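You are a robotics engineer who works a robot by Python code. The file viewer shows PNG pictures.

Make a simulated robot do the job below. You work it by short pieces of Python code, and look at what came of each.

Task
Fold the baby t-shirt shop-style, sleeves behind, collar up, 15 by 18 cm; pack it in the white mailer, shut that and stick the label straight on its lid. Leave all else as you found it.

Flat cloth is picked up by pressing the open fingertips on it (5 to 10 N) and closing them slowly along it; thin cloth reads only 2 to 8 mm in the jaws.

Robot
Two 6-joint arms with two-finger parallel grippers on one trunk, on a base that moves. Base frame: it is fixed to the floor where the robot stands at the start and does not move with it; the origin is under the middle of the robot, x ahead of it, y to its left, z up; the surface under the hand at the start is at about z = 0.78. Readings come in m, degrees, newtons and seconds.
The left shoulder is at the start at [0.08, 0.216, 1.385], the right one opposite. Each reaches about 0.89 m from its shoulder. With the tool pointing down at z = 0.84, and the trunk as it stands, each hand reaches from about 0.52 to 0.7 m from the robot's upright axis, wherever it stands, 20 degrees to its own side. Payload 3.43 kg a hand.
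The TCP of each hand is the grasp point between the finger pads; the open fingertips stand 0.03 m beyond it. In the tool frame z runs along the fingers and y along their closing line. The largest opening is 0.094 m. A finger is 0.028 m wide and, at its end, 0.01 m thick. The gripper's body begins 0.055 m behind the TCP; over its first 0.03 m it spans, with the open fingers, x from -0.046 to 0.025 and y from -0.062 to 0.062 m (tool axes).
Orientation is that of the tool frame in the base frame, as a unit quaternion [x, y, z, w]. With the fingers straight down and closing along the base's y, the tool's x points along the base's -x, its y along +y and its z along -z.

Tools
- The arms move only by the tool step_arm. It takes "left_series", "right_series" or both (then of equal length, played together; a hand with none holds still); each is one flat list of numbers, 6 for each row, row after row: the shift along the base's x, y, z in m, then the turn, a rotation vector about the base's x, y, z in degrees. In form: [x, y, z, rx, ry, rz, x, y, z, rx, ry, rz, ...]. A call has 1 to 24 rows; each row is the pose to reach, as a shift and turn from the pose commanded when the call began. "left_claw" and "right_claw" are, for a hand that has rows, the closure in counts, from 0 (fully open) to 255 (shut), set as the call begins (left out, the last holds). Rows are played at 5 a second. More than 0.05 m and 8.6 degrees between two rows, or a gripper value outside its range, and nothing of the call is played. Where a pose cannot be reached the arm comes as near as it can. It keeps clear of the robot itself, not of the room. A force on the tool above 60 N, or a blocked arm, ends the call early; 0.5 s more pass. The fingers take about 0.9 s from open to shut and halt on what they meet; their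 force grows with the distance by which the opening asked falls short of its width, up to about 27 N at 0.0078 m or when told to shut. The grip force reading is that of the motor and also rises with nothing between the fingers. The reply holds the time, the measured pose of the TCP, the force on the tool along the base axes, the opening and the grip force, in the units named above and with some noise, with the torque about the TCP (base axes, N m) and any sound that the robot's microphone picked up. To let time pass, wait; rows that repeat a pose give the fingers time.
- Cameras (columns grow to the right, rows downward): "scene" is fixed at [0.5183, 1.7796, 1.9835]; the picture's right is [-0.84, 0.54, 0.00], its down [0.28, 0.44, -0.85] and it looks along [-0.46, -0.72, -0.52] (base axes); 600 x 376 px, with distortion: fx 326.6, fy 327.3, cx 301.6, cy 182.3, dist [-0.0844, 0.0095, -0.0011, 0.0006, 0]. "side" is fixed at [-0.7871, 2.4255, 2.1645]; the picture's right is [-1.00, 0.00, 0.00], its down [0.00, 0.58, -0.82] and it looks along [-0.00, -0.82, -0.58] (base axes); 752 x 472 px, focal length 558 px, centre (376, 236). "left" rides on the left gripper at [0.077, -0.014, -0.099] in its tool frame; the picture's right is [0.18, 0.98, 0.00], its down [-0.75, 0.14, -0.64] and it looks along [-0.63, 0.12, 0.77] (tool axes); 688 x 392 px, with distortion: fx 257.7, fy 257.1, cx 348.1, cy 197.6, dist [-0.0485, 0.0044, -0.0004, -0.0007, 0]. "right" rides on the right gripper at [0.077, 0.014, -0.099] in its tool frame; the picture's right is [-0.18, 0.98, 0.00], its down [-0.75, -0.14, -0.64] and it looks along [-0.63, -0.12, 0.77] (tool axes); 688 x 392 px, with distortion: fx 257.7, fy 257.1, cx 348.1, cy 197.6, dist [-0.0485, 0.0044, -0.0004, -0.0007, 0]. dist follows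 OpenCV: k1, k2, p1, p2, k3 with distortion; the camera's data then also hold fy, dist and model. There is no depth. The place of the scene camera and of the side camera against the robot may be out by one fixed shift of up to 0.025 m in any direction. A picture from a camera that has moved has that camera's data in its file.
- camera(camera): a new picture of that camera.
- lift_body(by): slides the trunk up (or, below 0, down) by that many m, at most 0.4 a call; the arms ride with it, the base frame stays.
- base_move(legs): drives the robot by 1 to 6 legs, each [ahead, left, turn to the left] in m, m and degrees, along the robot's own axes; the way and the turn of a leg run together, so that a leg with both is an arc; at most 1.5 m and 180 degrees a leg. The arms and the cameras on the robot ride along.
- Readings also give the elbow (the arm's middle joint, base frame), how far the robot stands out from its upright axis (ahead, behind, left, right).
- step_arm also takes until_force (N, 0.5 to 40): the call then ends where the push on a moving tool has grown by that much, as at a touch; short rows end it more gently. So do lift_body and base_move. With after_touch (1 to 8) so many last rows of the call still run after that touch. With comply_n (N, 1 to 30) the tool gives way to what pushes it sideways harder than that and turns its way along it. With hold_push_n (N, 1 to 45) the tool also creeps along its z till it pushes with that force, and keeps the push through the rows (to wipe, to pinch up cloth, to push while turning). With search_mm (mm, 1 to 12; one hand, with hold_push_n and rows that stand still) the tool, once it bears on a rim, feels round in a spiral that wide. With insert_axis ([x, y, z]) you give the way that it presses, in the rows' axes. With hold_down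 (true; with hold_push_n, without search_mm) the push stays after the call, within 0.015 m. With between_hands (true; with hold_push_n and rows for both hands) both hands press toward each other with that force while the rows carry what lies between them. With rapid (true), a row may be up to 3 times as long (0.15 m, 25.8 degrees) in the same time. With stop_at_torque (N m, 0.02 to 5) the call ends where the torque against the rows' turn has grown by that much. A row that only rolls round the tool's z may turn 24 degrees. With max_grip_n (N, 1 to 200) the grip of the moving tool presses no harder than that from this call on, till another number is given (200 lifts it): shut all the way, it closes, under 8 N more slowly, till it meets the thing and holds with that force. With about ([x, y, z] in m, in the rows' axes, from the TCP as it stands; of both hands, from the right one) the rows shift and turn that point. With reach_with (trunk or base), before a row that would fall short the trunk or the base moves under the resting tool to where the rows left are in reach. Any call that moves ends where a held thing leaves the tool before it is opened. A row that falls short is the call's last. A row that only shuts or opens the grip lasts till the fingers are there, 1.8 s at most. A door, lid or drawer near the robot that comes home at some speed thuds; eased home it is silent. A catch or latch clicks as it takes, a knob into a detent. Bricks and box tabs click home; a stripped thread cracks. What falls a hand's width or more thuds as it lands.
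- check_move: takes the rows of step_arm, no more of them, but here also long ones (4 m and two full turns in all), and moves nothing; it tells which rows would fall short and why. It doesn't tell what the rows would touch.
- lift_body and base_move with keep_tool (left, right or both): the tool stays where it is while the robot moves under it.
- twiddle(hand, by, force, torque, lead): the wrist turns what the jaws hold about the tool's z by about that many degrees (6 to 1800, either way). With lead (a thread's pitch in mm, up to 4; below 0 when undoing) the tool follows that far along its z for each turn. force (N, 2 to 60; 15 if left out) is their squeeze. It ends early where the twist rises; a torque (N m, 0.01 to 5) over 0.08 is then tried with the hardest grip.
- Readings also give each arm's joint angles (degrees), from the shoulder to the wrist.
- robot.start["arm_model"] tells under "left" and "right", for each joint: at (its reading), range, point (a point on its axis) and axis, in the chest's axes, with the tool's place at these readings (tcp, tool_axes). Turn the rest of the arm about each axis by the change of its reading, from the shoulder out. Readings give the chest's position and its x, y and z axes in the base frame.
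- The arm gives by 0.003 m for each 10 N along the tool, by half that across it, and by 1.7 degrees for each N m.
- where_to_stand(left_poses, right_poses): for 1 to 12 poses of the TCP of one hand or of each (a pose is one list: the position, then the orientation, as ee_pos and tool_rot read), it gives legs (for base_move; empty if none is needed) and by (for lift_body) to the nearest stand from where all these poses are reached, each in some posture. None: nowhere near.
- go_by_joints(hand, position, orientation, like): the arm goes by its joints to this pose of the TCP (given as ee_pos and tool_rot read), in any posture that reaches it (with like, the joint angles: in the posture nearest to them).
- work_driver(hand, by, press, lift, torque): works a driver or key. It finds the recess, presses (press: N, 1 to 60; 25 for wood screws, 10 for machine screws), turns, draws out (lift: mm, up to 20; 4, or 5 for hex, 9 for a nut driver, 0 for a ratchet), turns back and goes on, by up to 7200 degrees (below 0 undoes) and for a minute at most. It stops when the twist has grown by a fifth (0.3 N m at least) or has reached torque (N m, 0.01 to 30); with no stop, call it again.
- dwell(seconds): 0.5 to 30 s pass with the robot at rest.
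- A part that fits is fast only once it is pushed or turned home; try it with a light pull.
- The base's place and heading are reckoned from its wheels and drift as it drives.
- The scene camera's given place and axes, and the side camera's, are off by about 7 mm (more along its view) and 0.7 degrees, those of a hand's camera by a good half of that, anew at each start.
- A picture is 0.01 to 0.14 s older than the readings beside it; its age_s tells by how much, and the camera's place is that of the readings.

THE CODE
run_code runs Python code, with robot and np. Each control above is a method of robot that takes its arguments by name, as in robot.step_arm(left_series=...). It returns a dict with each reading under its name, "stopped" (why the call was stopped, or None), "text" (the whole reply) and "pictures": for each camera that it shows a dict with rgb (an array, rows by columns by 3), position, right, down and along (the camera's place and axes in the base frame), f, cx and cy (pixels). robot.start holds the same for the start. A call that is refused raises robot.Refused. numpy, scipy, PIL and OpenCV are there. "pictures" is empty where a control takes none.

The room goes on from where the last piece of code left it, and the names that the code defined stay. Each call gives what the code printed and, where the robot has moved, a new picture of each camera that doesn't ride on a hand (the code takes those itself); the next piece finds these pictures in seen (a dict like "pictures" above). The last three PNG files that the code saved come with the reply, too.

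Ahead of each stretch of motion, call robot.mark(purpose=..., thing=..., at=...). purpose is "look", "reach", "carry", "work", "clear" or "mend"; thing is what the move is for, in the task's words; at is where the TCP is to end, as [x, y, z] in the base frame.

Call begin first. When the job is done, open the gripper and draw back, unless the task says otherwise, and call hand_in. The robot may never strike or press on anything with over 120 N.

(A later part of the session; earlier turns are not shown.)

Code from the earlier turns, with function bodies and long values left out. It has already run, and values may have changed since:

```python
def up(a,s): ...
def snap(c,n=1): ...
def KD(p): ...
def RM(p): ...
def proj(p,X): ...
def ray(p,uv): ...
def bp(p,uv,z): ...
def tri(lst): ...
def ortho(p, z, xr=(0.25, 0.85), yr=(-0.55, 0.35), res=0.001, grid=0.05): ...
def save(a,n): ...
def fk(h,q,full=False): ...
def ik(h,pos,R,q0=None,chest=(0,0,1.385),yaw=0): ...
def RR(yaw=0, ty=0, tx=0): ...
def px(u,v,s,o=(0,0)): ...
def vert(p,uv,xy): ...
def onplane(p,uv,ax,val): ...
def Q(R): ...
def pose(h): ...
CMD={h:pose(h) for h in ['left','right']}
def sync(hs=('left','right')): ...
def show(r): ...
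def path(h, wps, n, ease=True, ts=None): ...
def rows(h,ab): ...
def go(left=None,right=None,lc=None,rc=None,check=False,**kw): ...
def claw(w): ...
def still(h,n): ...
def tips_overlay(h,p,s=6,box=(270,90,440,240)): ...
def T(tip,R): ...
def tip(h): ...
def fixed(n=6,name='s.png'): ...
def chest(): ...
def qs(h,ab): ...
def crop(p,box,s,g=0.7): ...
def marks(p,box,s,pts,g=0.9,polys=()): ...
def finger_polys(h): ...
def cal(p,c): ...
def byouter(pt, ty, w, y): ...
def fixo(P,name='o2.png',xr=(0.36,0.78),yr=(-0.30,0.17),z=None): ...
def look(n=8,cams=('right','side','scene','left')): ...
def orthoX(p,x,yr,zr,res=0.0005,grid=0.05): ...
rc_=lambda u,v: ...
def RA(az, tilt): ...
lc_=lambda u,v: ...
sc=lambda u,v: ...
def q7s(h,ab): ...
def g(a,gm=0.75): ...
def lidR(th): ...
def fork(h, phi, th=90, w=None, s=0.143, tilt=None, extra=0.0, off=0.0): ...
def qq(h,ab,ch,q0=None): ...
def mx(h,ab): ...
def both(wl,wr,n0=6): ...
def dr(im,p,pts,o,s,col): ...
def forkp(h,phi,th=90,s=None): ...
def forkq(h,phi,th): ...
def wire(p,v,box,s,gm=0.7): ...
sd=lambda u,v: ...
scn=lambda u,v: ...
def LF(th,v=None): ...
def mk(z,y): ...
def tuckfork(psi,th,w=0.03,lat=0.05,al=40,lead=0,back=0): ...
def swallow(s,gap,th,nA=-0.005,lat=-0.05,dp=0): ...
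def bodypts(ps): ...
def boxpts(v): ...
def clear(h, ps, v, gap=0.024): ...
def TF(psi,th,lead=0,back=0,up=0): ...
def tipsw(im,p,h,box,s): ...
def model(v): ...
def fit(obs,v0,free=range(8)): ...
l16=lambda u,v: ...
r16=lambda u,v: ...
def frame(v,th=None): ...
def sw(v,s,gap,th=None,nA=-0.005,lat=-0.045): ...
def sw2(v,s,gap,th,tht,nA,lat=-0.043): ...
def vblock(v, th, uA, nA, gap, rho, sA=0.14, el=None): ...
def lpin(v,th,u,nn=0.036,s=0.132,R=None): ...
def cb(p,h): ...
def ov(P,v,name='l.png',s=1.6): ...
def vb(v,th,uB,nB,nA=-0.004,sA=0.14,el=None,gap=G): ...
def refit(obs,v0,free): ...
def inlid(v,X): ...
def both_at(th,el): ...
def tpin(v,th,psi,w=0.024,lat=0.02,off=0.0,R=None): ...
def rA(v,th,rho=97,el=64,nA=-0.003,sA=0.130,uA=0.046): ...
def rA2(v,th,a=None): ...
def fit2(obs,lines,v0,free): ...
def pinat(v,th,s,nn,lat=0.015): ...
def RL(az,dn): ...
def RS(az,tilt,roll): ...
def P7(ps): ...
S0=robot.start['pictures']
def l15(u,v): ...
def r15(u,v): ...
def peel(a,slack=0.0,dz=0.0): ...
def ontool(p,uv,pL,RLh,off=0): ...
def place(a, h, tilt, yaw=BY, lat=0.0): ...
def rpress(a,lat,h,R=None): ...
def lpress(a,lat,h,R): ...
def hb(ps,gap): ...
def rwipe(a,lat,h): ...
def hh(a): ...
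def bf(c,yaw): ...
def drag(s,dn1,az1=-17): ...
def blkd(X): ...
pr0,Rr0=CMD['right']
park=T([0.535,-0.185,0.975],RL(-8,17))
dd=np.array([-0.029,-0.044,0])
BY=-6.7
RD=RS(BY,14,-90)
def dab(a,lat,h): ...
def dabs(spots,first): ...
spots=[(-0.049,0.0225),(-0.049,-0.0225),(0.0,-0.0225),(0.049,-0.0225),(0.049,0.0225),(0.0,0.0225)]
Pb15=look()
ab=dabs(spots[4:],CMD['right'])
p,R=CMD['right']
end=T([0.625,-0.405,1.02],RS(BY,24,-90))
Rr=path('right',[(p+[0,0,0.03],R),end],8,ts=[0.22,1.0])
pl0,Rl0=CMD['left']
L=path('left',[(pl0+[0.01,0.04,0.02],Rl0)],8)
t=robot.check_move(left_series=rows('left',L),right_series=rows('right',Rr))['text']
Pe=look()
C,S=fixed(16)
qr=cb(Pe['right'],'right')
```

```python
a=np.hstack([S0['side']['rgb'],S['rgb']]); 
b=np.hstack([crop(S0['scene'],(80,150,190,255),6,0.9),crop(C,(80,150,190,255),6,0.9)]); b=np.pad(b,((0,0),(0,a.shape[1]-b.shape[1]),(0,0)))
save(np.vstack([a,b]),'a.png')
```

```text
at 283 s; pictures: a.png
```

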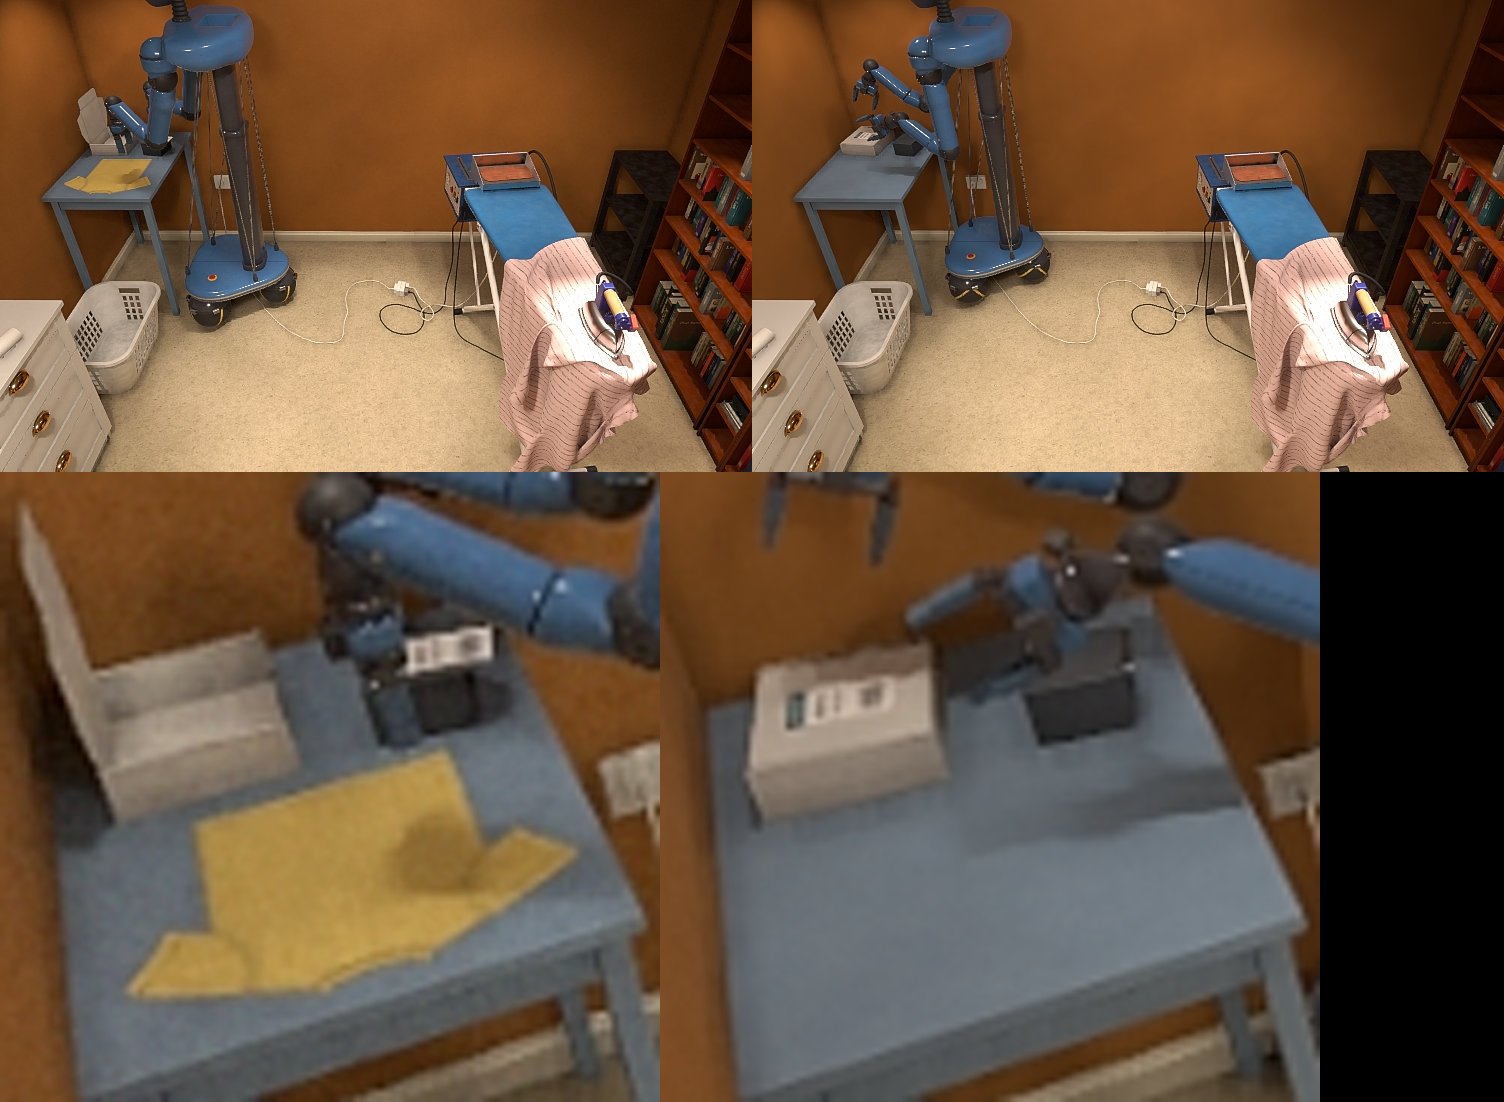

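Request:
hand_in()

```text
Handed in.
```

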